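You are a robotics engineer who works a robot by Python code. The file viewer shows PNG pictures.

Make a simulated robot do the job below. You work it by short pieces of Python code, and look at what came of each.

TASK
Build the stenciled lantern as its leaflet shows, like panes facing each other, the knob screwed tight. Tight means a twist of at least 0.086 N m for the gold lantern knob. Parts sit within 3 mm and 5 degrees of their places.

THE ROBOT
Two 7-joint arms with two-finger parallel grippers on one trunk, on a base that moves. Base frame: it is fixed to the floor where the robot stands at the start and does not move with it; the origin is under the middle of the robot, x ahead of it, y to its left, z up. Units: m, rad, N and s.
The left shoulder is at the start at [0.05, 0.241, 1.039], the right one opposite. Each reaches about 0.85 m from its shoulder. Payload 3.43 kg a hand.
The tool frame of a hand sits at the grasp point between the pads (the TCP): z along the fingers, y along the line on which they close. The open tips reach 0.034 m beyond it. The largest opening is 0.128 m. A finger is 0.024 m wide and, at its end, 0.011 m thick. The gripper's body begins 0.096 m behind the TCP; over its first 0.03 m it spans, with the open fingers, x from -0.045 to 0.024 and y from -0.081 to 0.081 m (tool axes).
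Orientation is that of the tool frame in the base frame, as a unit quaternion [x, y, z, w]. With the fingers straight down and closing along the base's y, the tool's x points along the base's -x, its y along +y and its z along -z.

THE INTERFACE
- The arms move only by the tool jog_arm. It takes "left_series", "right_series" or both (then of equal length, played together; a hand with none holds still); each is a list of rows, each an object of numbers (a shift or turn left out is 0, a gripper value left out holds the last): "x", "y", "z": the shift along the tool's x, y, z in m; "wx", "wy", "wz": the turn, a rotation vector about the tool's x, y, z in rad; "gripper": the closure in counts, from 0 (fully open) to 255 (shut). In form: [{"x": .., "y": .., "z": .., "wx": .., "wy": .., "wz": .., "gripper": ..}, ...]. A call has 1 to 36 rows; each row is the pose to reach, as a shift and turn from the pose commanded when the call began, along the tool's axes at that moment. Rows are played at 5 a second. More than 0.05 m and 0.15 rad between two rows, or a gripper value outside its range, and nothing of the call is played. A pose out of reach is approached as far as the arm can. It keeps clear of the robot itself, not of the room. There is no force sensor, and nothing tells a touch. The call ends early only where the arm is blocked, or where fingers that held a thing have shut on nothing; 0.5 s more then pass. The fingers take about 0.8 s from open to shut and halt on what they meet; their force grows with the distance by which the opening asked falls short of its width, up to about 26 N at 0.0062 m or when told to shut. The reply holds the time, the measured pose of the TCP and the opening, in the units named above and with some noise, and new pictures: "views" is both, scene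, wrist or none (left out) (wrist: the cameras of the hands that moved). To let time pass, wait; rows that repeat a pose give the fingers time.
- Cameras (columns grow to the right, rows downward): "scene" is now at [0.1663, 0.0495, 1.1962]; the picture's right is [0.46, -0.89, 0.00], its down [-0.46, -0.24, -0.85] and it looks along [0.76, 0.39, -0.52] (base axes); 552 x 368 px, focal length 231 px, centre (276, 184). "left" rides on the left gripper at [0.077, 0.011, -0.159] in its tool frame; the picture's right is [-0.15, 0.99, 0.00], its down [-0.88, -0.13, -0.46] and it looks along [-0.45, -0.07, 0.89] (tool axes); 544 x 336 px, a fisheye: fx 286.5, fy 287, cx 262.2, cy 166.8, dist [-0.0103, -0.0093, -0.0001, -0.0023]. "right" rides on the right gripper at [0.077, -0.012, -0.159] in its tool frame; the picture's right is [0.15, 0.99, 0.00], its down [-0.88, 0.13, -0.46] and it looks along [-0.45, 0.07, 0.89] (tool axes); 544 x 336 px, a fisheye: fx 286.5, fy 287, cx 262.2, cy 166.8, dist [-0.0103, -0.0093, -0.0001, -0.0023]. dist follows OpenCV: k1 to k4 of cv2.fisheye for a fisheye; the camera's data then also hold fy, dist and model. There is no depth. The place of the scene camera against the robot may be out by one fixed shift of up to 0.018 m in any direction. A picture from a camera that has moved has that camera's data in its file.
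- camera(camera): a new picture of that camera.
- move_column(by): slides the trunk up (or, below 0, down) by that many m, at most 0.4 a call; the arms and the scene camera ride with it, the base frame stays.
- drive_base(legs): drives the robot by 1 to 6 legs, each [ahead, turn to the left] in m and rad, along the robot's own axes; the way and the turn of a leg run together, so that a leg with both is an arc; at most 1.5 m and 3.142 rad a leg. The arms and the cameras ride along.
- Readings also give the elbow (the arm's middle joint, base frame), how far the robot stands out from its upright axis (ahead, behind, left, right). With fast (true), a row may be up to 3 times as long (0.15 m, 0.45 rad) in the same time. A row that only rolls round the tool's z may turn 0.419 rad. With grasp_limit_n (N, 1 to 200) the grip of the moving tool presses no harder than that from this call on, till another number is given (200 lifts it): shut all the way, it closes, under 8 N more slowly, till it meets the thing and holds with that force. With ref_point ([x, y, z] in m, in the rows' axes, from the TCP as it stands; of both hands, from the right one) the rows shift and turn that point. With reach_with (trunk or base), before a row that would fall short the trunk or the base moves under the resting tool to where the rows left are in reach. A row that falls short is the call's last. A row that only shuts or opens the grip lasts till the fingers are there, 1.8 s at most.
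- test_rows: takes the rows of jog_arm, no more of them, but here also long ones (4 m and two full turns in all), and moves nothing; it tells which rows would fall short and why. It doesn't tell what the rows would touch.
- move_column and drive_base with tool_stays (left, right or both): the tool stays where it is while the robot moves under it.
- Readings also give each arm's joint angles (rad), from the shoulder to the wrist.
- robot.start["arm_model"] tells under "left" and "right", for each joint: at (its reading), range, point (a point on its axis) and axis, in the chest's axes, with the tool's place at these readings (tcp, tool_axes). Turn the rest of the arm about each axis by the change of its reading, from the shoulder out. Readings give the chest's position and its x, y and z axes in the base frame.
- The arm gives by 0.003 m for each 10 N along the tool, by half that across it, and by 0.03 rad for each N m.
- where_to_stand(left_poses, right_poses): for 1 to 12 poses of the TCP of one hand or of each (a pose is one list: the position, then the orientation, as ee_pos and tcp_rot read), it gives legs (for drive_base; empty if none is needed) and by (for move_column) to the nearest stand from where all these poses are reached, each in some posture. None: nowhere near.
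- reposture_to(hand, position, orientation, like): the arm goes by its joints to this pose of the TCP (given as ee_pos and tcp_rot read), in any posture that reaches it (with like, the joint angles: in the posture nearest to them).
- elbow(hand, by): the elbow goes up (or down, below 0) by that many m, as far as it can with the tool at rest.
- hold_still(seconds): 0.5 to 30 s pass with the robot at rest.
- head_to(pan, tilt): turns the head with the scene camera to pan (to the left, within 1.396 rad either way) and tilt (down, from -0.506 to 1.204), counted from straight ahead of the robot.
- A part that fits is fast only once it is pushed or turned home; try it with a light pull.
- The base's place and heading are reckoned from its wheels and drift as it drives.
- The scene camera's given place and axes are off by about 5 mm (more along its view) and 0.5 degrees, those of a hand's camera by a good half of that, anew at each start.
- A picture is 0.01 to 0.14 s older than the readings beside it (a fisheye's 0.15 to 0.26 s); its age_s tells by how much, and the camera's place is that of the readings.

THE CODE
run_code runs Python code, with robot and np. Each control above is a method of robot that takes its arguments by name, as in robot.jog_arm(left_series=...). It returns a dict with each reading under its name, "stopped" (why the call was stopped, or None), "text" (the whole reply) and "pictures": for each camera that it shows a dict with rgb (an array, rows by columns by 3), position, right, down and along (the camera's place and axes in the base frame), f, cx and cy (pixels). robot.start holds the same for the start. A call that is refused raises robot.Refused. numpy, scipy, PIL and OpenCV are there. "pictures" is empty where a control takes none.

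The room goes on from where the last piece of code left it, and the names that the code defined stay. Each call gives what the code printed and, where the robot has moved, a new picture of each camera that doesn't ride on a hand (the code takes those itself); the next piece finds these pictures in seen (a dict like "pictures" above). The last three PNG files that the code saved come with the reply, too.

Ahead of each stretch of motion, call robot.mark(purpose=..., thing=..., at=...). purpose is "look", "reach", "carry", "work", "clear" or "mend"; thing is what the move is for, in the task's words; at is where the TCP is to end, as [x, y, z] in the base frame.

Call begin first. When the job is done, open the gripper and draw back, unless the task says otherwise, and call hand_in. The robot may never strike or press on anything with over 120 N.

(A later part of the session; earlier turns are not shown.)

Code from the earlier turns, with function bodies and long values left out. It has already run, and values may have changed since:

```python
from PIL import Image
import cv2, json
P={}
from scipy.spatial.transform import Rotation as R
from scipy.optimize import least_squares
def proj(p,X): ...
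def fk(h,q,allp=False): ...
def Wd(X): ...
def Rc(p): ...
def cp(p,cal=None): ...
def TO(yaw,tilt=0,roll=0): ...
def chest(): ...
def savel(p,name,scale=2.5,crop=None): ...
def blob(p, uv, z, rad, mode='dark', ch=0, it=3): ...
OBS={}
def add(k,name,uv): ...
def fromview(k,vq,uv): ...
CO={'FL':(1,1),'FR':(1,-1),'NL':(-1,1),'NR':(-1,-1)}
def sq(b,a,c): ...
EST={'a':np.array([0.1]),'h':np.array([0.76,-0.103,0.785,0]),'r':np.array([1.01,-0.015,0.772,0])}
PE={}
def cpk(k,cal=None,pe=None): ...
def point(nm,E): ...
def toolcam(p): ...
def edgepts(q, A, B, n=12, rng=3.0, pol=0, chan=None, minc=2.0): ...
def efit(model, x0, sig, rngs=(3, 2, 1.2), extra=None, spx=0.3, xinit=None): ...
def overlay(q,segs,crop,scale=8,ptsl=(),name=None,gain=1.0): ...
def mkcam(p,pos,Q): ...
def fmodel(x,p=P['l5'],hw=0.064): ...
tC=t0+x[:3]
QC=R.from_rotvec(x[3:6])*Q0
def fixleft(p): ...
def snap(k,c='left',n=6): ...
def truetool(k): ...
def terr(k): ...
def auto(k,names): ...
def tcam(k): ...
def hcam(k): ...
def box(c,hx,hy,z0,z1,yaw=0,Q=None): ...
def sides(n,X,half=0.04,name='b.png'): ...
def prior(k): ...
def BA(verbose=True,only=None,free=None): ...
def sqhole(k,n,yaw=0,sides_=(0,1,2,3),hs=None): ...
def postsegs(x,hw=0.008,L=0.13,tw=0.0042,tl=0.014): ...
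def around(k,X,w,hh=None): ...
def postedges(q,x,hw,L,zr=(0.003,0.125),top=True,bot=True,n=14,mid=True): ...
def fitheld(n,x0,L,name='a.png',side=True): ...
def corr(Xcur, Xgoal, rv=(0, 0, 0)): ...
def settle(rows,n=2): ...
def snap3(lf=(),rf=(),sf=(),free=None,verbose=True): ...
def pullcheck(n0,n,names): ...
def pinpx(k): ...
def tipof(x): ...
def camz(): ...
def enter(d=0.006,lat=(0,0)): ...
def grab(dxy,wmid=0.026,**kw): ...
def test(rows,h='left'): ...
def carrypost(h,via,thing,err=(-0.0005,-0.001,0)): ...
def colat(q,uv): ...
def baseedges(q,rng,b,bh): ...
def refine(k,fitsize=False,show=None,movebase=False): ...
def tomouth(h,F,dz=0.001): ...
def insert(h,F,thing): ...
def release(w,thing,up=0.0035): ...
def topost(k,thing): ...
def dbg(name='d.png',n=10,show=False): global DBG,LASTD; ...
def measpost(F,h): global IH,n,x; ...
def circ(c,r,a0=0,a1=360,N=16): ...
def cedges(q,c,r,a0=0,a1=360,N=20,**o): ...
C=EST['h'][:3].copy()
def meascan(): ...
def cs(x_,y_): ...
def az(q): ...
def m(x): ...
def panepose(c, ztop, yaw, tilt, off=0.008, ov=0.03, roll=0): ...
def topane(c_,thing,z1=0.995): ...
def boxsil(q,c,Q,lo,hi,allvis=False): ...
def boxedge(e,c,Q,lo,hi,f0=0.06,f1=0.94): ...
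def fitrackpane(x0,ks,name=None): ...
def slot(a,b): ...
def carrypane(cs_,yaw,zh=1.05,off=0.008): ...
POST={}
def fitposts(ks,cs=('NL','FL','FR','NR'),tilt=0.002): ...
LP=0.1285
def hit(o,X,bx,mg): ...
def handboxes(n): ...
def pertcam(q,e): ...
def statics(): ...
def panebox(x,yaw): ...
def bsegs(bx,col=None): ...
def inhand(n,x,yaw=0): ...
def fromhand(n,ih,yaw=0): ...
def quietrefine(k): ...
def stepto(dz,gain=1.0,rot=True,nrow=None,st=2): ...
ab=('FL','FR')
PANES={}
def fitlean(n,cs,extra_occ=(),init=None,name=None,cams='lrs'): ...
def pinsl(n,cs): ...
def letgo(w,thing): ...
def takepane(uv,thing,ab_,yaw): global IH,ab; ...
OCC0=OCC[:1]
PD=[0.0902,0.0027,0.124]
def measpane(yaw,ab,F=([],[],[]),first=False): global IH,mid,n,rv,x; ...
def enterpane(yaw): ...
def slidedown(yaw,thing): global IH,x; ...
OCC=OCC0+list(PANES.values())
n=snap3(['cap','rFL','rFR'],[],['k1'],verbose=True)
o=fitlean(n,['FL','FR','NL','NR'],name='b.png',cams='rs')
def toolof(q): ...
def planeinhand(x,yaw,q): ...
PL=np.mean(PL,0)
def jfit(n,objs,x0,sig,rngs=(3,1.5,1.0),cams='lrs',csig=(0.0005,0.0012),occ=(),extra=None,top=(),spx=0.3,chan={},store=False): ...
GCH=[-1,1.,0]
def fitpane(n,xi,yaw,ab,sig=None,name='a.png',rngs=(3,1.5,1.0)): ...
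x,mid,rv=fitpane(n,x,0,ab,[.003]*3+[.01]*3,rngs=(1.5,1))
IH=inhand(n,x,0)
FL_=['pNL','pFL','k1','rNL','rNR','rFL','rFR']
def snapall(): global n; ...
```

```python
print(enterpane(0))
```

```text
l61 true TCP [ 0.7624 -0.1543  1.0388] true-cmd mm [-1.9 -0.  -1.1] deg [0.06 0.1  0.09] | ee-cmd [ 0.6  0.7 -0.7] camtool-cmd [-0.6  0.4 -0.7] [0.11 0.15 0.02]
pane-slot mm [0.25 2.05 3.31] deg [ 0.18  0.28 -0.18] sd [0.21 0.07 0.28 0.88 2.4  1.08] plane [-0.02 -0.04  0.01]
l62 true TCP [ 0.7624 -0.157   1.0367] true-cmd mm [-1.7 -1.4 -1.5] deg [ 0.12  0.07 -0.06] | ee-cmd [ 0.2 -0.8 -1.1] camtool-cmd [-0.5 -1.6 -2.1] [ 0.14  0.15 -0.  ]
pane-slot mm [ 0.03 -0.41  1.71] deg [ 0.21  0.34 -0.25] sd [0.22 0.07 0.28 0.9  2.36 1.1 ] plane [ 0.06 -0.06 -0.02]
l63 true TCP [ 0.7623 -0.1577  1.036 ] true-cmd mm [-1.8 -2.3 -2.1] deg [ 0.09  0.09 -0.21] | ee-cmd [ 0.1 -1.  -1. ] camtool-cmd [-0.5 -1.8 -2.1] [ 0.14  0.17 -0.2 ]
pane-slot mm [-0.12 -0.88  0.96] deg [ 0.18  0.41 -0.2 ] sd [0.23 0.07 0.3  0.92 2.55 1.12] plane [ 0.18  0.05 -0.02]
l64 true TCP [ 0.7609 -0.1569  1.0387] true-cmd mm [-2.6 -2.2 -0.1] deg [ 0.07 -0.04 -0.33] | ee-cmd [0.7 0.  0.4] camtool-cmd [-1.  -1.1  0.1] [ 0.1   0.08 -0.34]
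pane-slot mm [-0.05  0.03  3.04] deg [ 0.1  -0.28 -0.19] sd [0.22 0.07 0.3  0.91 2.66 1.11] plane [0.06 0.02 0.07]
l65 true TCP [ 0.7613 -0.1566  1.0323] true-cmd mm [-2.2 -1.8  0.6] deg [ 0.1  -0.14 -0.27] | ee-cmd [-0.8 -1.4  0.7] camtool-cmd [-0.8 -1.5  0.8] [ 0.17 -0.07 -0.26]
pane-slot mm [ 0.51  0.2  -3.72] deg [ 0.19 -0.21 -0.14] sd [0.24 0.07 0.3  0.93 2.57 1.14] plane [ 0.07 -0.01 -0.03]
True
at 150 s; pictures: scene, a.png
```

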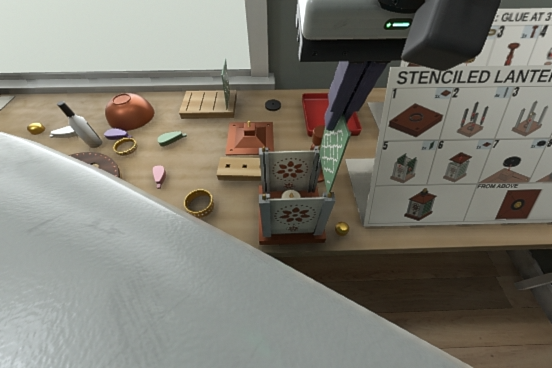

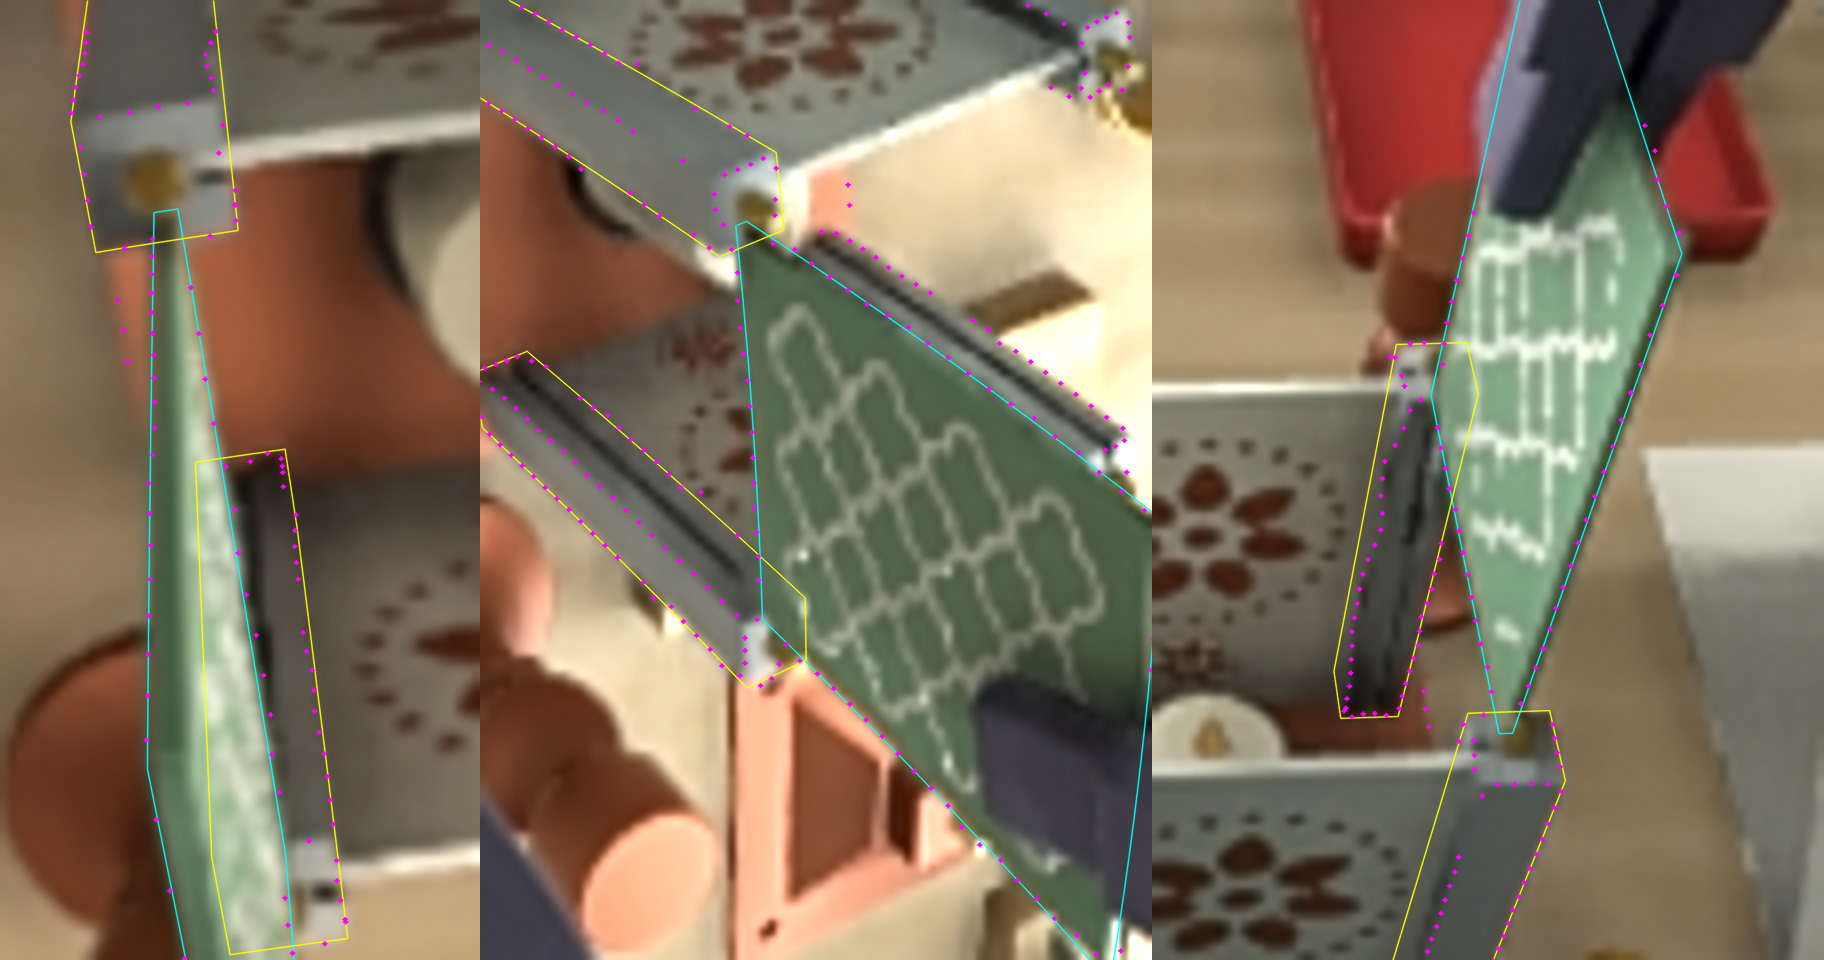

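```python
def visible(q,X,own=None,mg=0.007,more=()):
    for k,b in list(statics().items())+[(None,b) for b in OCC+list(more)]:
        if k in('_base',own): continue
        h_,tn=hit(q['position'],np.atleast_2d(X),b,mg)
        if h_[0] and tn[0]<(0.93 if own else 1): return False
    return True
def snapall(fl=None):
    global n
    p=snap('ltmp');q=tcam('ltmp');hb=handboxes('tmp')
    f=[k for k in (fl or FL_) if visible(q,point(k,EST),'_'+k[1:] if k[0]=='p' else None,more=hb)]
    n=snap3(f,[],[],verbose=False)
    for c in 'lrs': quietrefine(c+n)
o2=slidedown(0,'first green pane');savel(P['l'+n],'b.png')
```

```text
l66 true TCP [ 0.762  -0.1568  0.959 ] true-cmd mm [-1.1 -1.9 -1.4] deg [ 0.07 -0.16 -0.35] | ee-cmd [ 1.1 -0.3 -1.2] camtool-cmd [-0.2 -0.  -0.8] [ 0.19 -0.09 -0.29]
pane-slot mm [  0.67  -0.37 -76.6 ] deg [ 0.04 -0.16 -0.19] sd [0.44 0.08 0.36 1.04 3.29 1.48] plane [ 0.11 -0.02  0.08]
left t 153.8 pos [0.7391, 0.2478, 0.9088] err mm [1.2 0.1 0.6] rot err deg [-0.05  0.1  -0.17] w 0.002 q [2.051, 0.386, -1.92, 2.115, 1.613, -1.407, 2.203] chest [0.3459, 0.1571, 1.0991]
l67 true TCP [ 0.7609 -0.1556  0.9078] true-cmd mm [-1.9 -0.9 -0.5] deg [ 0.01 -0.07 -0.42] | ee-cmd [ 1.1 -0.5  0.6] camtool-cmd [-1.  -1.2 -0.3] [ 0.05  0.15 -0.41]
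pane bottom off [-0.2  0.5  1. ]
NR foot [-0.1  0.4] top [-0.5  0.5] deg [-0.1 -0.2  0.8]
FR foot [0.3 0.5] top [0.5 1.3] deg [-0.3  0.1 -1.1]
at 154 s; pictures: scene, a.png, b.png
```

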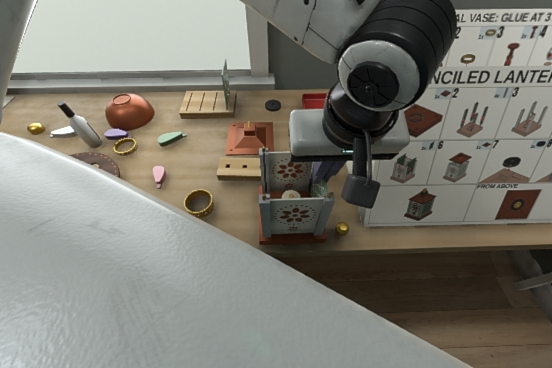

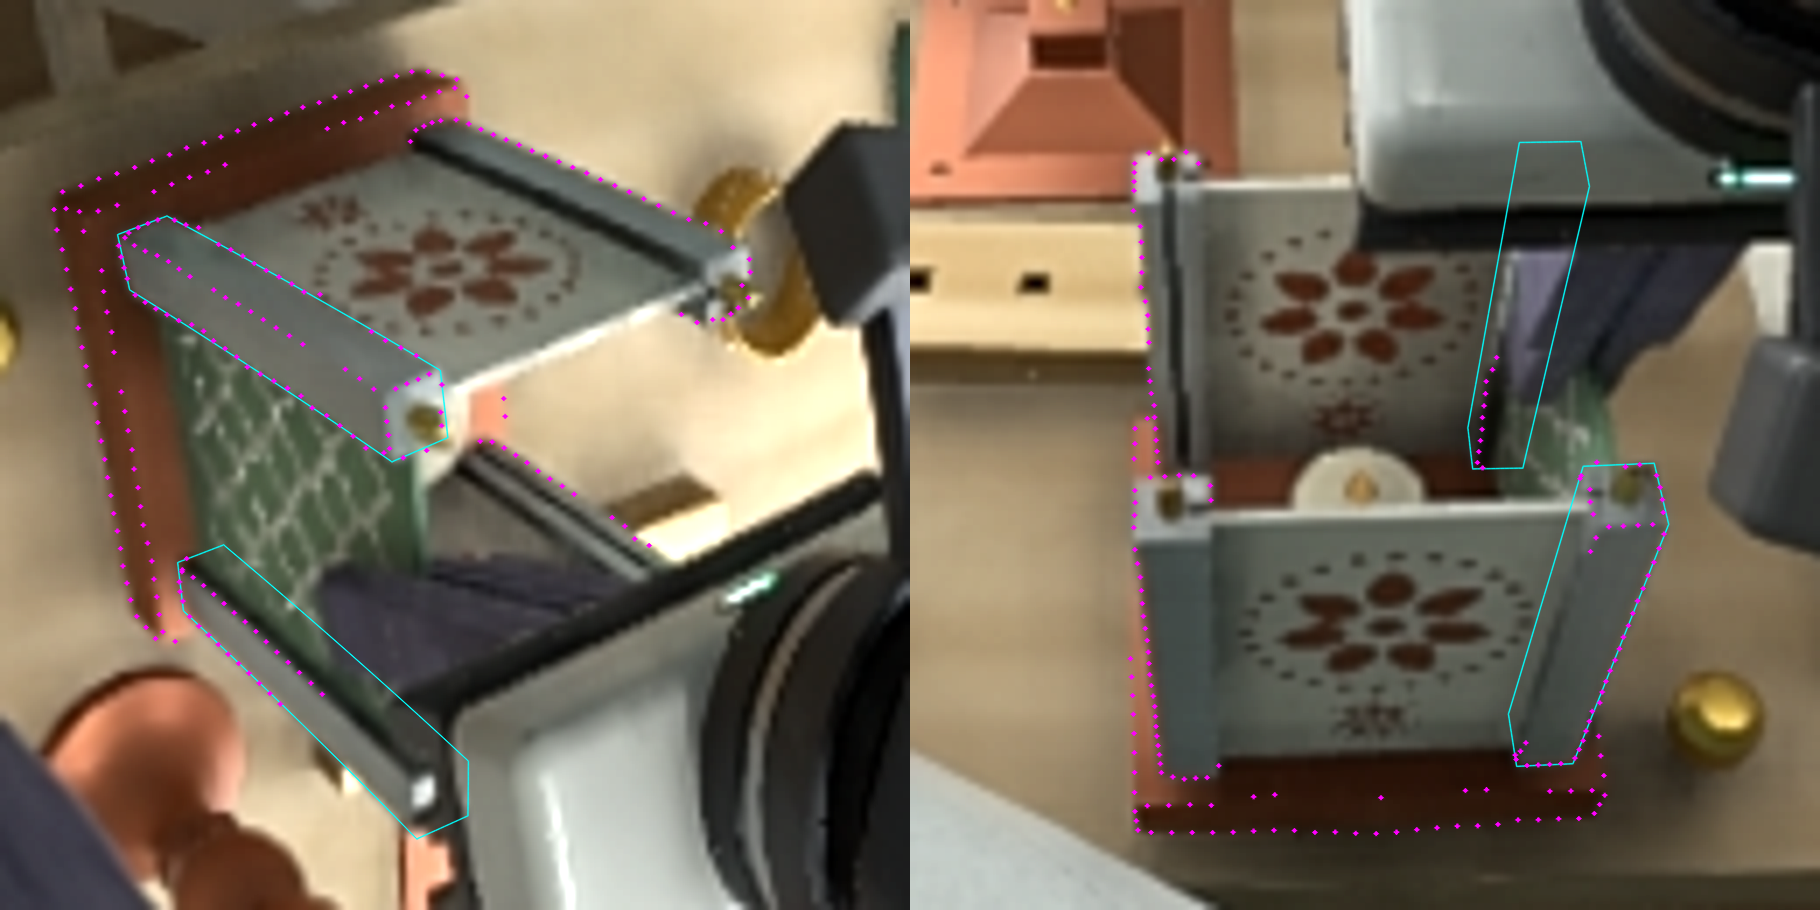

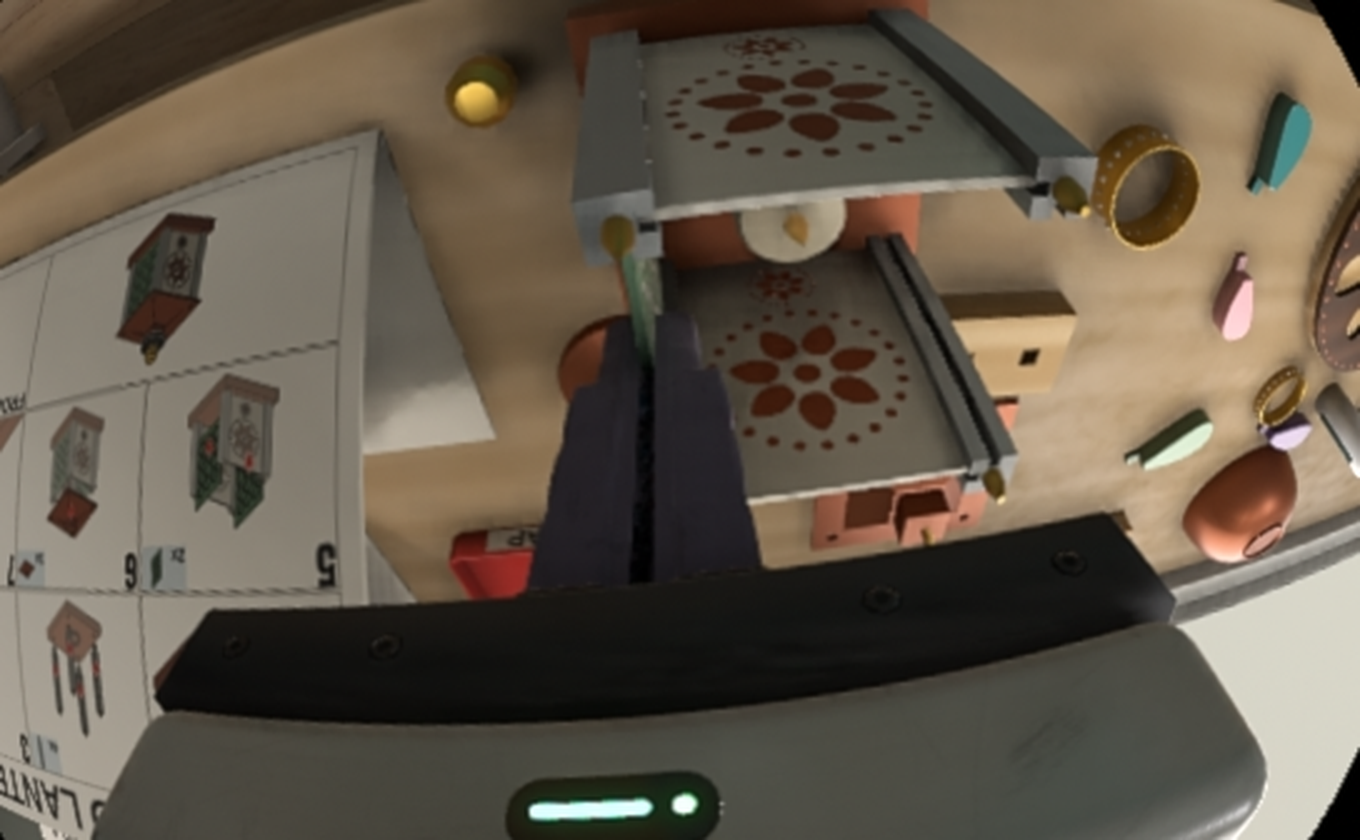

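```python
PANES['right']=panebox(np.r_[mid[:2],C[2],0,0,0,PD],0);OCC=OCC0+list(PANES.values())
letgo(0.022,'first green pane')
topane((1.155,0.056),'second green pane',z1=0.99)
n=snap3(['cap','rFR'],[],['k1'],verbose=True);quietrefine('r'+n);quietrefine('s'+n)
savel(P['l'+n],'a.png')
o=fitlean(n,['FL','FR','NL','NR'],name='b.png',cams='rs')
```

```text
TEST every row is in reach
left t 159.3 pos [0.9748, 0.6235, 0.8906] err mm [ 0.9 -4.   0.5] rot err deg [-0.11  0.1   0.12] w 0.0218 q [1.827, 0.853, -1.998, 1.056, 1.625, -1.215, 0.738] chest [0.3468, 0.1578, 1.0993]
cost 7.9 17
l68 1 rms px 0.2 [-0.5 -1.7 -0.  -2.   0.8 -1.6]
s68 1 rms px 0.04 [ 0.2 -0.1  0.1 -0.1 -0.5 -0.4]
l68 true TCP [1.1548 0.051  0.8909] true-cmd mm [-2.4 -5.   0.8] deg [-0.13  0.13 -0.2 ] | ee-cmd [-1.2 -3.9  0.5] camtool-cmd [-0.8 -3.4  1.1] [-0.05  0.03 -0.11]
FL foot [0.6 0.5] top [0.  0.7] deg [-0.1 -0.3  0. ]
FR foot [0.2 0.4] top [0.5 1. ] deg [-0.3  0.1 -1.7]
NL foot [-0.1  0.1] top [-0.4  0.4] deg [-0.1 -0.1  0.2]
NR foot [0.3 0.6] top [-0.3  0.4] deg [ 0.1 -0.3  0.3]
at 159 s; pictures: scene, a.png, b.png
```

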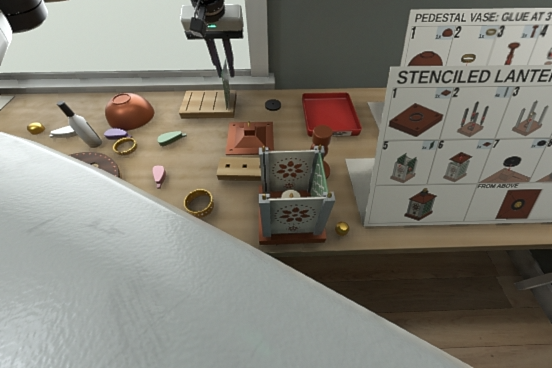

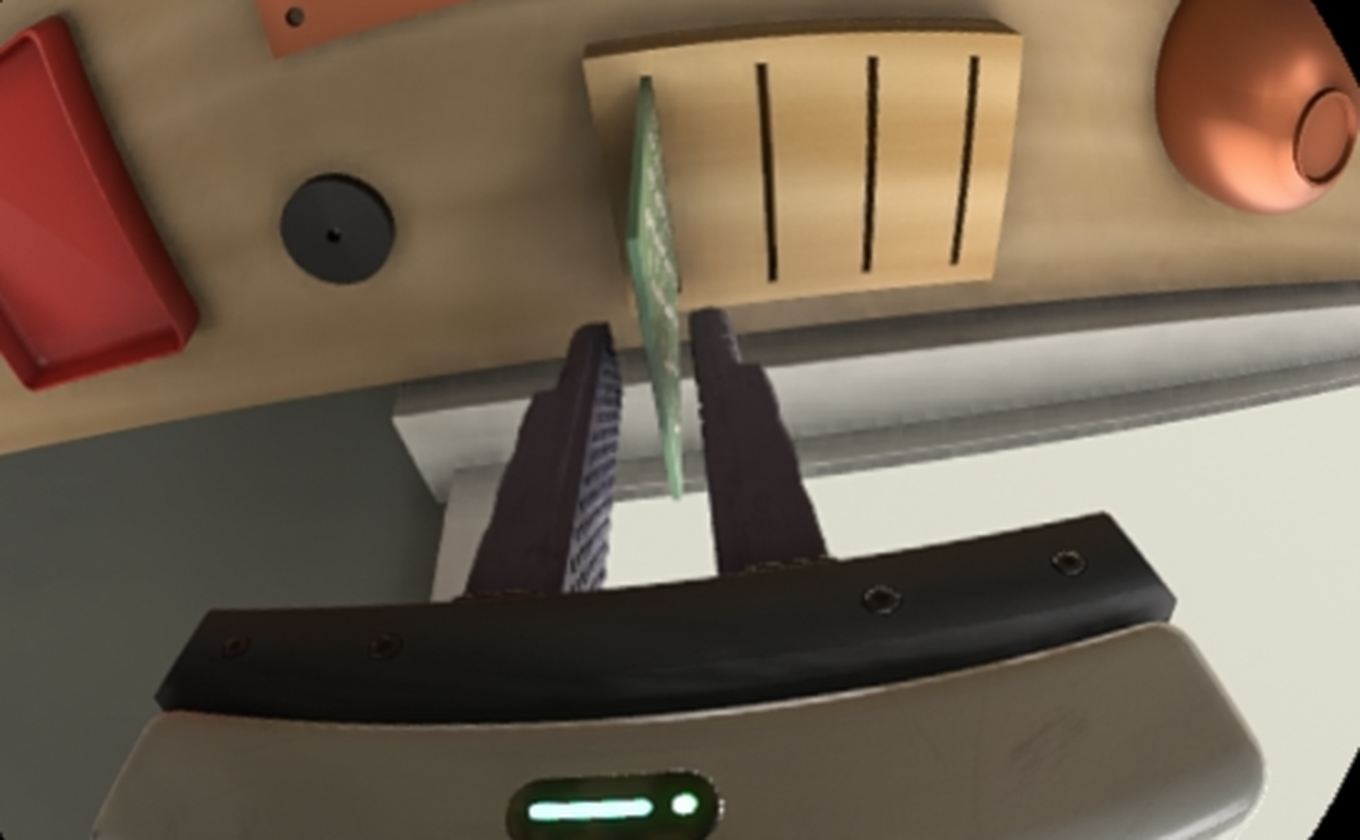

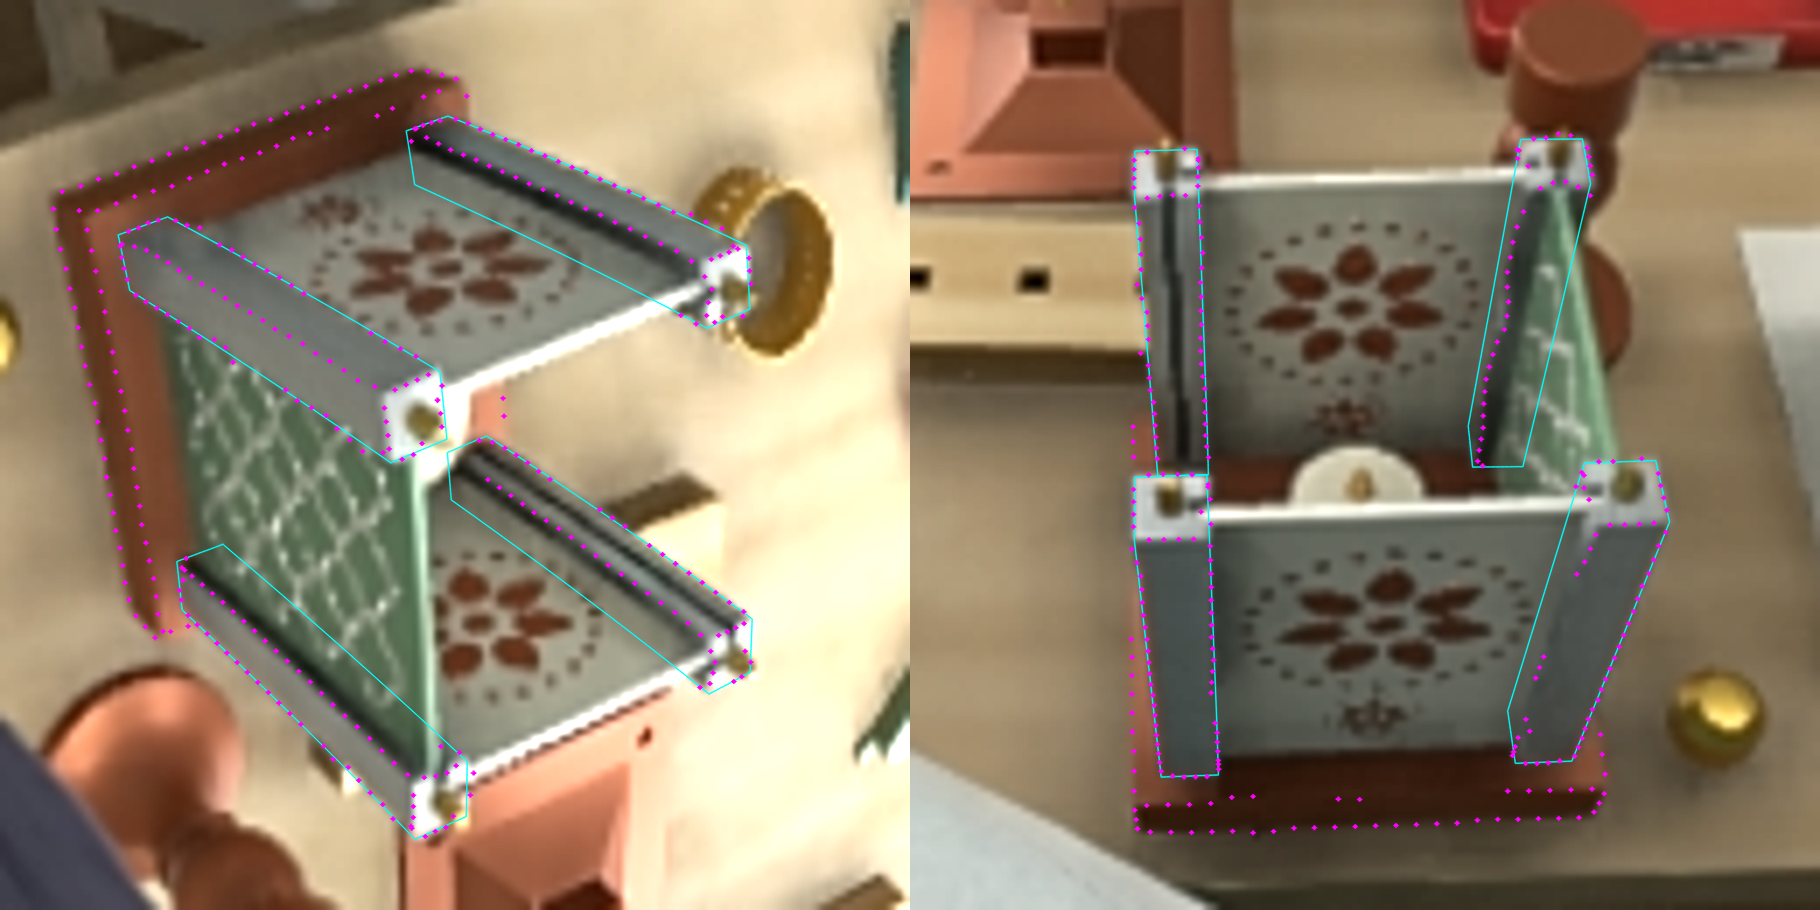

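```python
for c_ in CO:
    v=o[c_];POST[c_][:2]=0.5*POST[c_][:2]+0.5*(v[:3]+R.from_rotvec(v[3:]).apply([0,0,0.07]))[:2];EST['p'+c_][:2]=POST[c_][:2]
FL_=['pNR','pFR','k1','k2','rNL','rFL']
def measpane(yaw,ab,F=([],[],[]),first=False):
    global n,x,mid,rv,IH
    snapall()
    if first:
        x,mid,rv=fitpane(n,fromhand(n,IH,yaw),yaw,ab,[.003]*3+[.006]*3,rngs=(2.5,1.5,1))
        x,mid,rv=fitpane(n,x,yaw,ab,[.003]*3+[.006]*3,rngs=(1.5,1))
    else: x,mid,rv=fitpane(n,fromhand(n,IH,yaw),yaw,ab,[.001]*3+[.003]*3,rngs=(2,1.2,1))
    IH=inhand(n,x,yaw)
takepane((645,77),'second green pane',('NL','FL'),0)
savel(P['l'+n],'b.png')
```

```text
slot [1.1089 0.0588 0.777 ] tcp [1.1548 0.051  0.8909]
left t 160.0 pos [0.9714, 0.6321, 0.8913] err mm [ 1.2 -1.7  1.2] rot err deg [-0.14 -0.14 -0.01] w 0.0021 q [1.829, 0.874, -1.997, 1.065, 1.621, -1.215, 0.726] chest [0.3468, 0.1578, 1.0993]
25
TEST every row is in reach
left t 165.3 pos [0.6875, 0.3333, 1.0519] err mm [-0.6 -0.  -0.2] rot err deg [-0.17 -0.03 -0.01] w 0.002 q [2.417, 0.744, -1.77, 2.234, 2.0, -1.632, 1.943] chest [0.3464, 0.1589, 1.1001]
l69 true TCP [ 0.7597 -0.0567  1.051 ] true-cmd mm [-2.8 -1.1 -1.1] deg [-0.13  0.1  -0.07] | ee-cmd [-0.5  0.3 -0.2] camtool-cmd [-2.4  0.2 -0.3] [ 0.    0.06 -0.06]
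pane-slot mm [ 0.01 -0.71 13.81] deg [ 0.01 -0.39 -0.24] sd [0.25 0.08 0.3  0.98 3.65 1.37] plane [0.01 0.03 0.08]
pane-slot mm [ 0.08 -0.75 13.85] deg [ 0.03 -0.47 -0.25] sd [0.24 0.08 0.3  0.97 3.3  1.35] plane [0.01 0.   0.07]
at 165 s; pictures: scene, a.png, b.png
```

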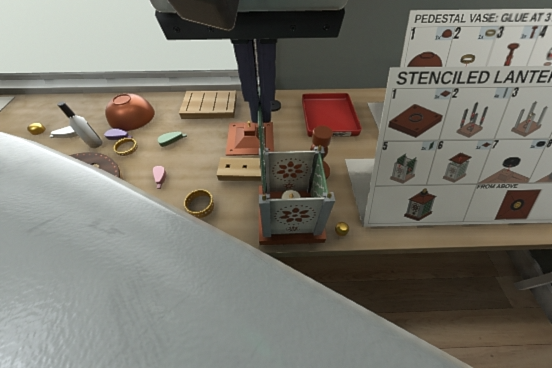

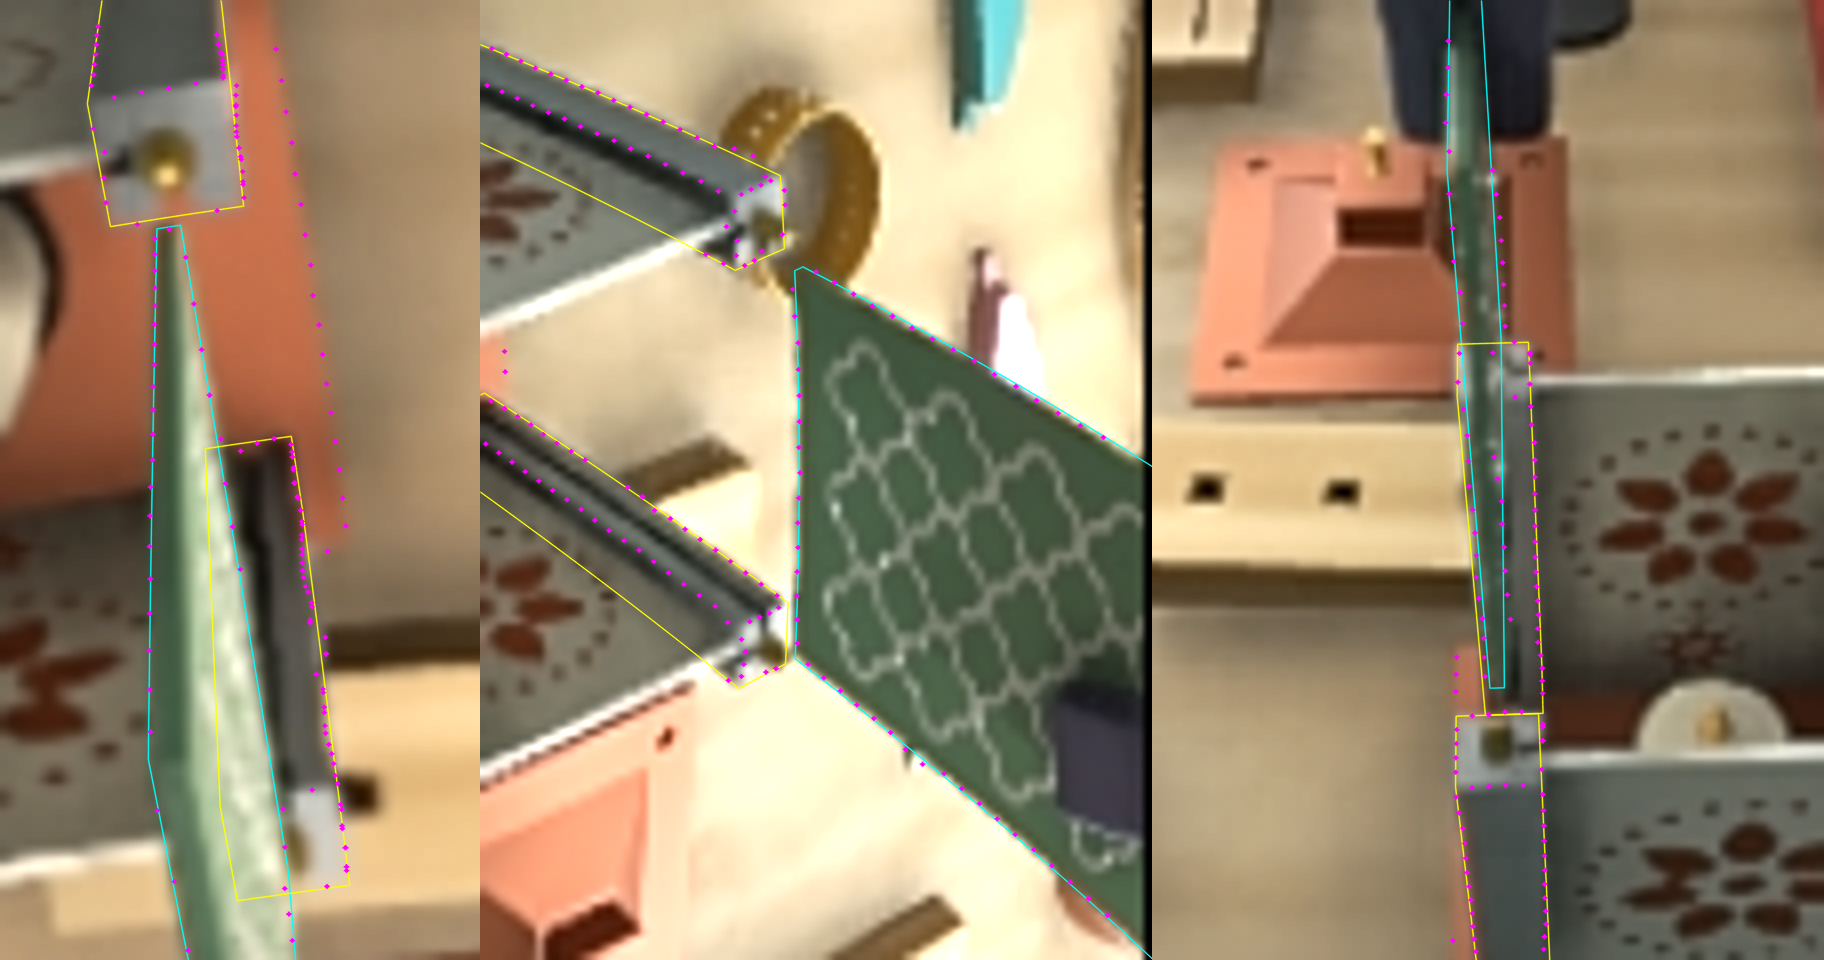

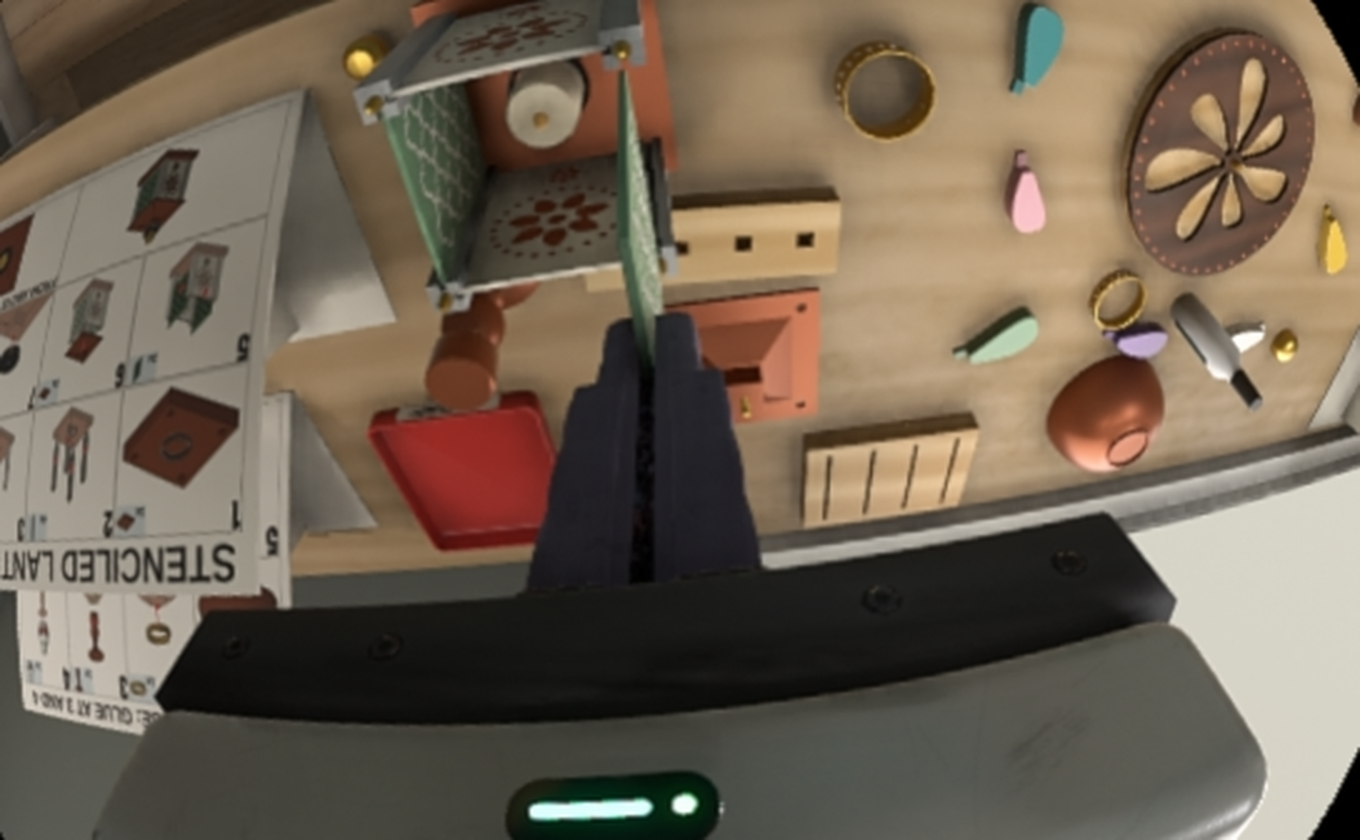

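```python
ok=enterpane(0);print(ok)
savel(P['l'+n],'a.png',2)
```

```text
l70 true TCP [ 0.7608 -0.0575  1.0409] true-cmd mm [-2.7 -2.6 -0.8] deg [-0.05  0.   -0.24] | ee-cmd [ 0.8 -0.6 -1.7] camtool-cmd [-1.3 -1.4 -1. ] [-0.01 -0.01 -0.26]
pane-slot mm [-0.35 -0.82  4.4 ] deg [-0.02 -0.05 -0.31] sd [0.23 0.08 0.3  0.94 2.77 1.25] plane [ 0.02 -0.    0.07]
l71 true TCP [ 0.7604 -0.0564  1.0398] true-cmd mm [-3.4 -2.1  0.1] deg [-0.17  0.01 -0.2 ] | ee-cmd [0.2 0.2 0.3] camtool-cmd [-1.4 -0.7  0.5] [-0.17 -0.01  0.02]
pane-slot mm [-0.41 -0.12  3.12] deg [-0.05  0.06  0.06] sd [0.2  0.09 0.29 0.97 2.75 1.47] plane [-0.    0.22  0.14]
l72 true TCP [ 0.761  -0.0556  1.0313] true-cmd mm [-2.7 -1.3 -1.3] deg [-0.08  0.04 -0.06] | ee-cmd [-0.1  0.1 -1.6] camtool-cmd [-1.3 -0.4 -2.9] [-0.11  0.08 -0.1 ]
pane-slot mm [-0.01  0.67 -5.26] deg [0.01 0.14 0.27] sd [0.22 0.08 0.31 0.94 2.37 1.3 ] plane [-0.02  0.09  0.06]
True
at 169 s; pictures: scene, a.png
```

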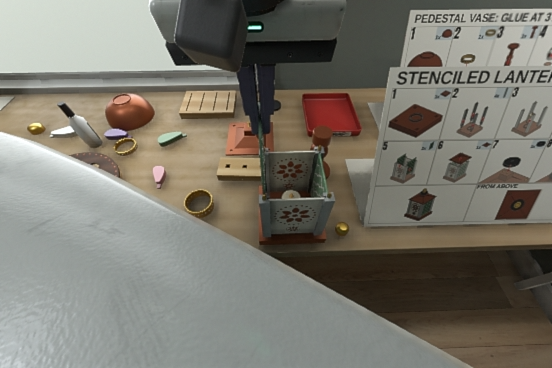

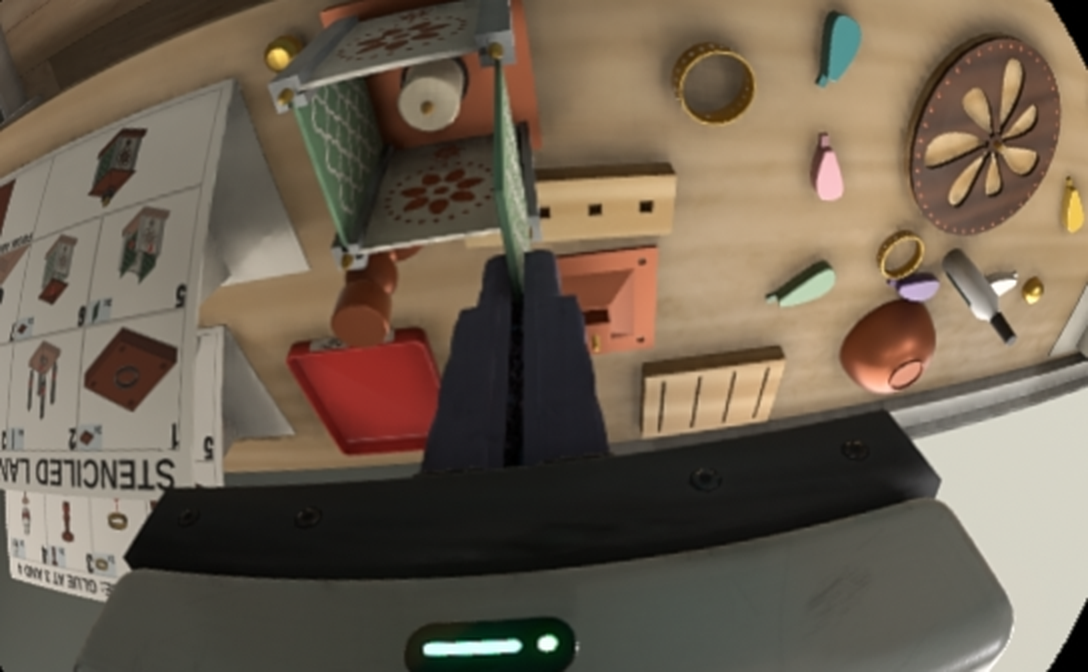

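```python
print(slidedown(0,'second green pane'))
```

```text
l73 true TCP [ 0.7605 -0.0573  0.9621] true-cmd mm [-3.3 -2.5 -0.7] deg [-0.01  0.05  0.01] | ee-cmd [-1.1 -1.1 -0.5] camtool-cmd [-1.9 -1.3 -0.1] [0.02 0.06 0.06]
pane-slot mm [ -0.05  -0.29 -74.33] deg [-0.18  0.2   0.09] sd [0.34 0.08 0.31 1.04 2.83 1.48] plane [ 0.03  0.14 -0.02]
left t 172.4 pos [0.69, 0.3342, 0.9102] err mm [ 1.4 -0.6  1.8] rot err deg [-0.21 -0.18  0.1 ] w 0.002 q [2.145, 0.712, -1.993, 2.426, 1.58, -1.408, 2.185] chest [0.3463, 0.1588, 1.1001]
l74 true TCP [ 0.7613 -0.0573  0.9092] true-cmd mm [-2.4 -2.6  0.8] deg [-0.05 -0.04 -0.02] | ee-cmd [ 0.9 -1.2  1.8] camtool-cmd [-1.3 -0.7  0.5] [-0.05  0.03  0.04]
pane bottom off [ 1.  -0.8  1. ]
NL foot [-0.2 -0.1] top [-0.2  0.1] deg [-0.1 -0.   0.6]
FL foot [ 0.  -0.6] top [0.6 0.8] deg [-0.6  0.3 -0.2]
{'NL': array([ 0.7092, -0.0571,  0.7807, -0.0017, -0.0004,  0.011 ]), 'FL': array([ 0.8095, -0.0574,  0.7807, -0.0108,  0.0046, -0.0029])}
at 172 s; pictures: scene, a.png
```

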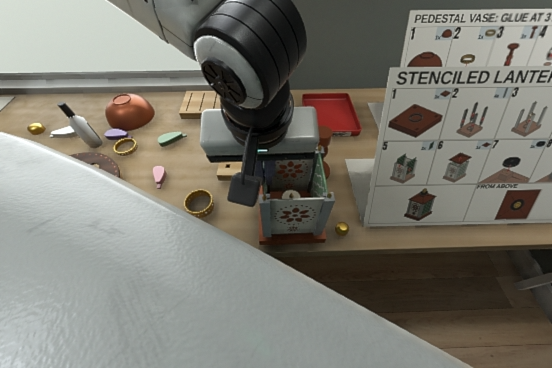

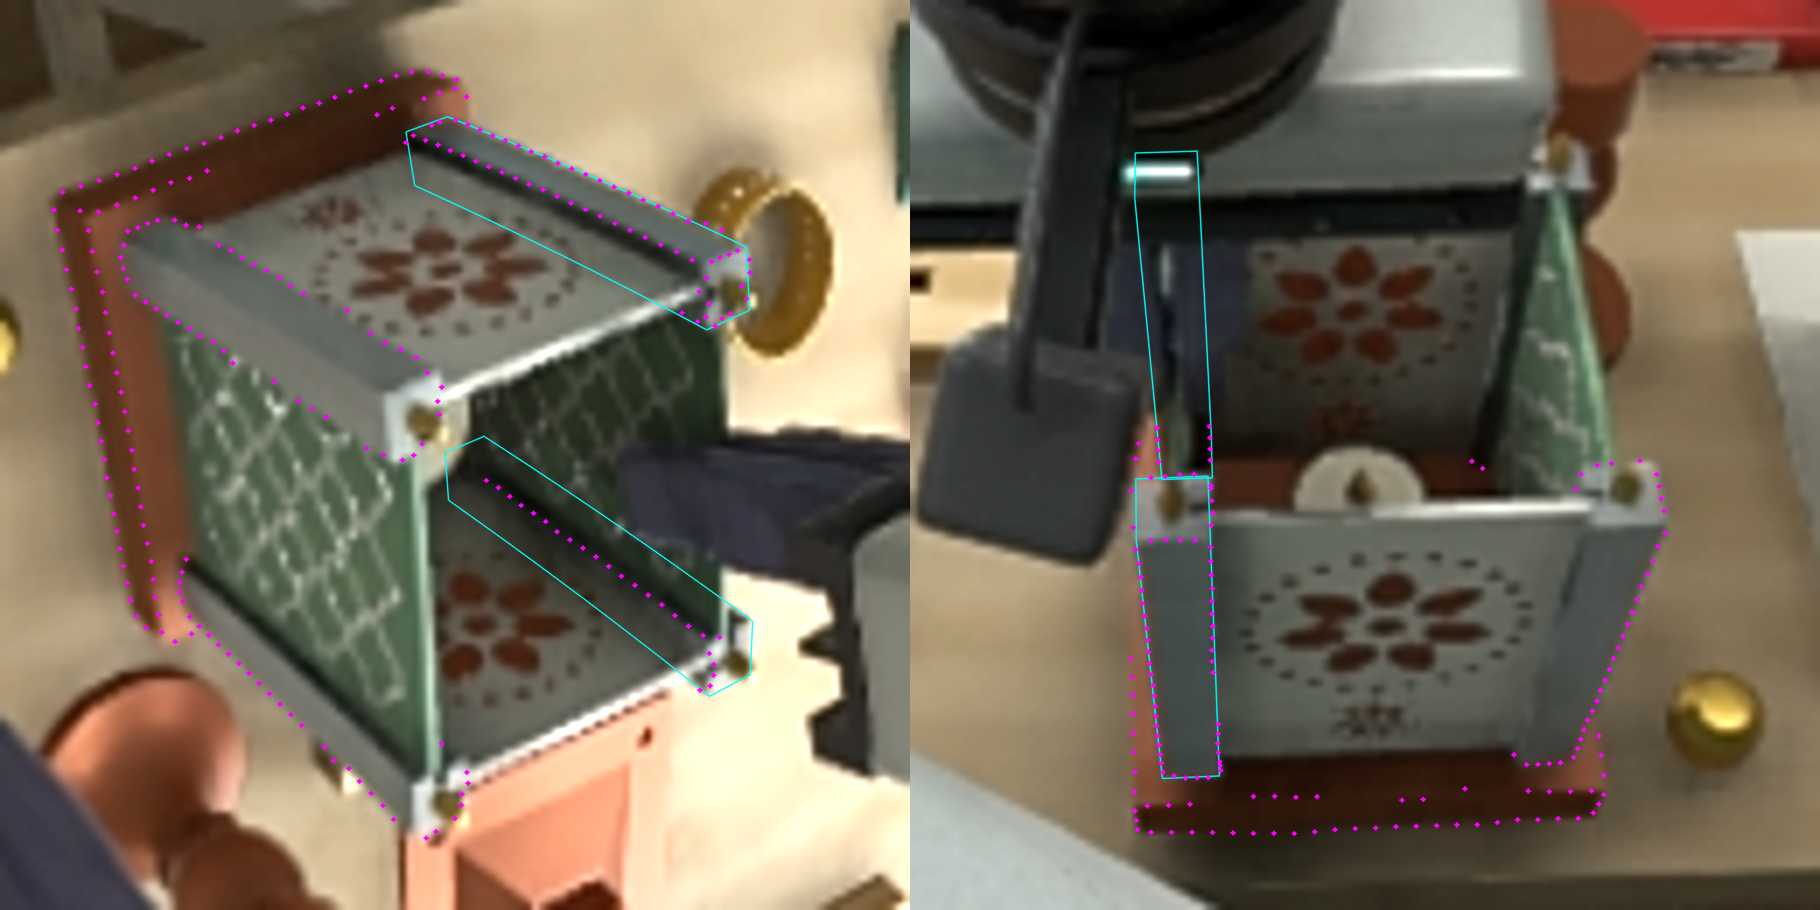

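```python
def multi(keys,X,half,segs=(),name='a.png',size=600,cols=3,gain=1.2,pts=None):
    ims=[]
    for k in keys:
        q=tcam(k);u=proj(q,np.array(X))[0];d=np.linalg.norm(q['position']-X);h=half/d*(231/abs(((X-q['position'])/d)@q['along']) if k[0]=='s' else 287)
        sc=size/(2*h);M=np.array([[sc,0,-(u[0]-h-0.5)*sc-0.5],[0,sc,-(u[1]-h-0.5)*sc-0.5]])
        im=cv2.warpAffine(np.clip(q['rgb']*float(gain),0,255).astype(np.uint8),M,(size,size),flags=cv2.INTER_CUBIC)
        for sg in segs:
            pp=(proj(q,np.linspace(sg[0],sg[1],8))-(u-h))*sc-0.5
            cv2.polylines(im,[(pp*16).astype(np.int32)],False,sg[2] if len(sg)>2 else (0,255,255),1,cv2.LINE_AA,4)
        if pts and k in pts:
            for p_ in pts[k]: cv2.circle(im,tuple(((p_-(u-h))*sc).astype(int).tolist()),2,(255,0,255),-1)
        cv2.putText(im,k,(5,20),0,0.7,(255,255,0),2);ims.append(im)
    while len(ims)%cols: ims.append(np.zeros_like(ims[0]))
    Image.fromarray(np.vstack([np.hstack(ims[i:i+cols]) for i in range(0,len(ims),cols)])).save(name)
Xr=np.r_[EST['r'][:2],0.785]
res=[]
for k in P:
    if 'tmp' in k or k[0] not in 'lrs': continue
    try:
        q=tcam(k);u=proj(q,Xr)[0]
    except Exception as e: continue
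    if 20<u[0]<520 and 20<u[1]<300 and k[0]=='l': res.append((k,round(np.linalg.norm(q['position']-Xr),2),q['position'].round(2).tolist(),k in PE))
print(res)
multi(['l6','l8','l19','l25','l26','l31'],Xr,0.09)
```

```text
[('l3', np.float64(0.53), [0.84, 0.16, 1.25], True), ('l5', np.float64(0.43), [0.9, 0.11, 1.18], True), ('l6', np.float64(0.29), [0.9, 0.11, 1.03], True), ('l7', np.float64(0.29), [0.9, 0.11, 1.02], True), ('l8', np.float64(0.31), [0.91, 0.11, 1.05], True), ('l19', np.float64(0.27), [0.91, 0.07, 1.02], True), ('l20', np.float64(0.39), [0.72, 0.02, 1.04], True), ('l21', np.float64(0.38), [0.72, 0.02, 1.04], True), ('l22', np.float64(0.38), [0.72, 0.02, 1.04], True), ('l23', np.float64(0.38), [0.72, 0.02, 1.04], True), ('l24', np.float64(0.37), [0.72, 0.02, 1.02], True), ('l25', np.float64(0.26), [0.9, 0.03, 1.02], True), ('l26', np.float64(0.32), [0.82, 0.02, 1.04], True), ('l27', np.float64(0.32), [0.82, 0.02, 1.04], True), ('l28', np.float64(0.32), [0.82, 0.02, 1.04], True), ('l29', np.float64(0.32), [0.82, 0.02, 1.04], True), ('l30', np.float64(0.3), [0.82, 0.03, 1.02], True), ('l37', np.float64(0.28), [1.01, 0.19, 0.98], True), ('l59', np.float64(0.56), [0.64, -0.15, 1.18], True), ('l60', np.float64(0.55), [0.64, -0.14, 1.17], True), ('l61', np.float64(0.55), [0.64, -0.14, 1.17], True), ('l62', np.float64(0.55), [0.64, -0.15, 1.17], True), ('l63', np.float64(0.55), [0.64, -0.15, 1.16], True), ('l64', np.float64(0.55), [0.64, -0.14, 1.17], True), ('l65', np.float64(0.54), [0.64, -0.14, 1.16], True), ('l66', np.float64(0.5), [0.64, -0.14, 1.09], True), ('l67', np.float64(0.47), [0.64, -0.14, 1.04], True), ('l69', np.float64(0.54), [0.64, -0.05, 1.18], True), ('l70', np.float64(0.54), [0.64, -0.04, 1.17], True), ('l71', np.float64(0.53), [0.64, -0.04,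 1.17], True), ('l72', np.float64(0.53), [0.64, -0.04, 1.16], True), ('l73', np.float64(0.48), [0.64, -0.04, 1.09], True), ('l74', np.float64(0.45), [0.64, -0.05, 1.04], True)]
at 172 s; pictures: a.png
```

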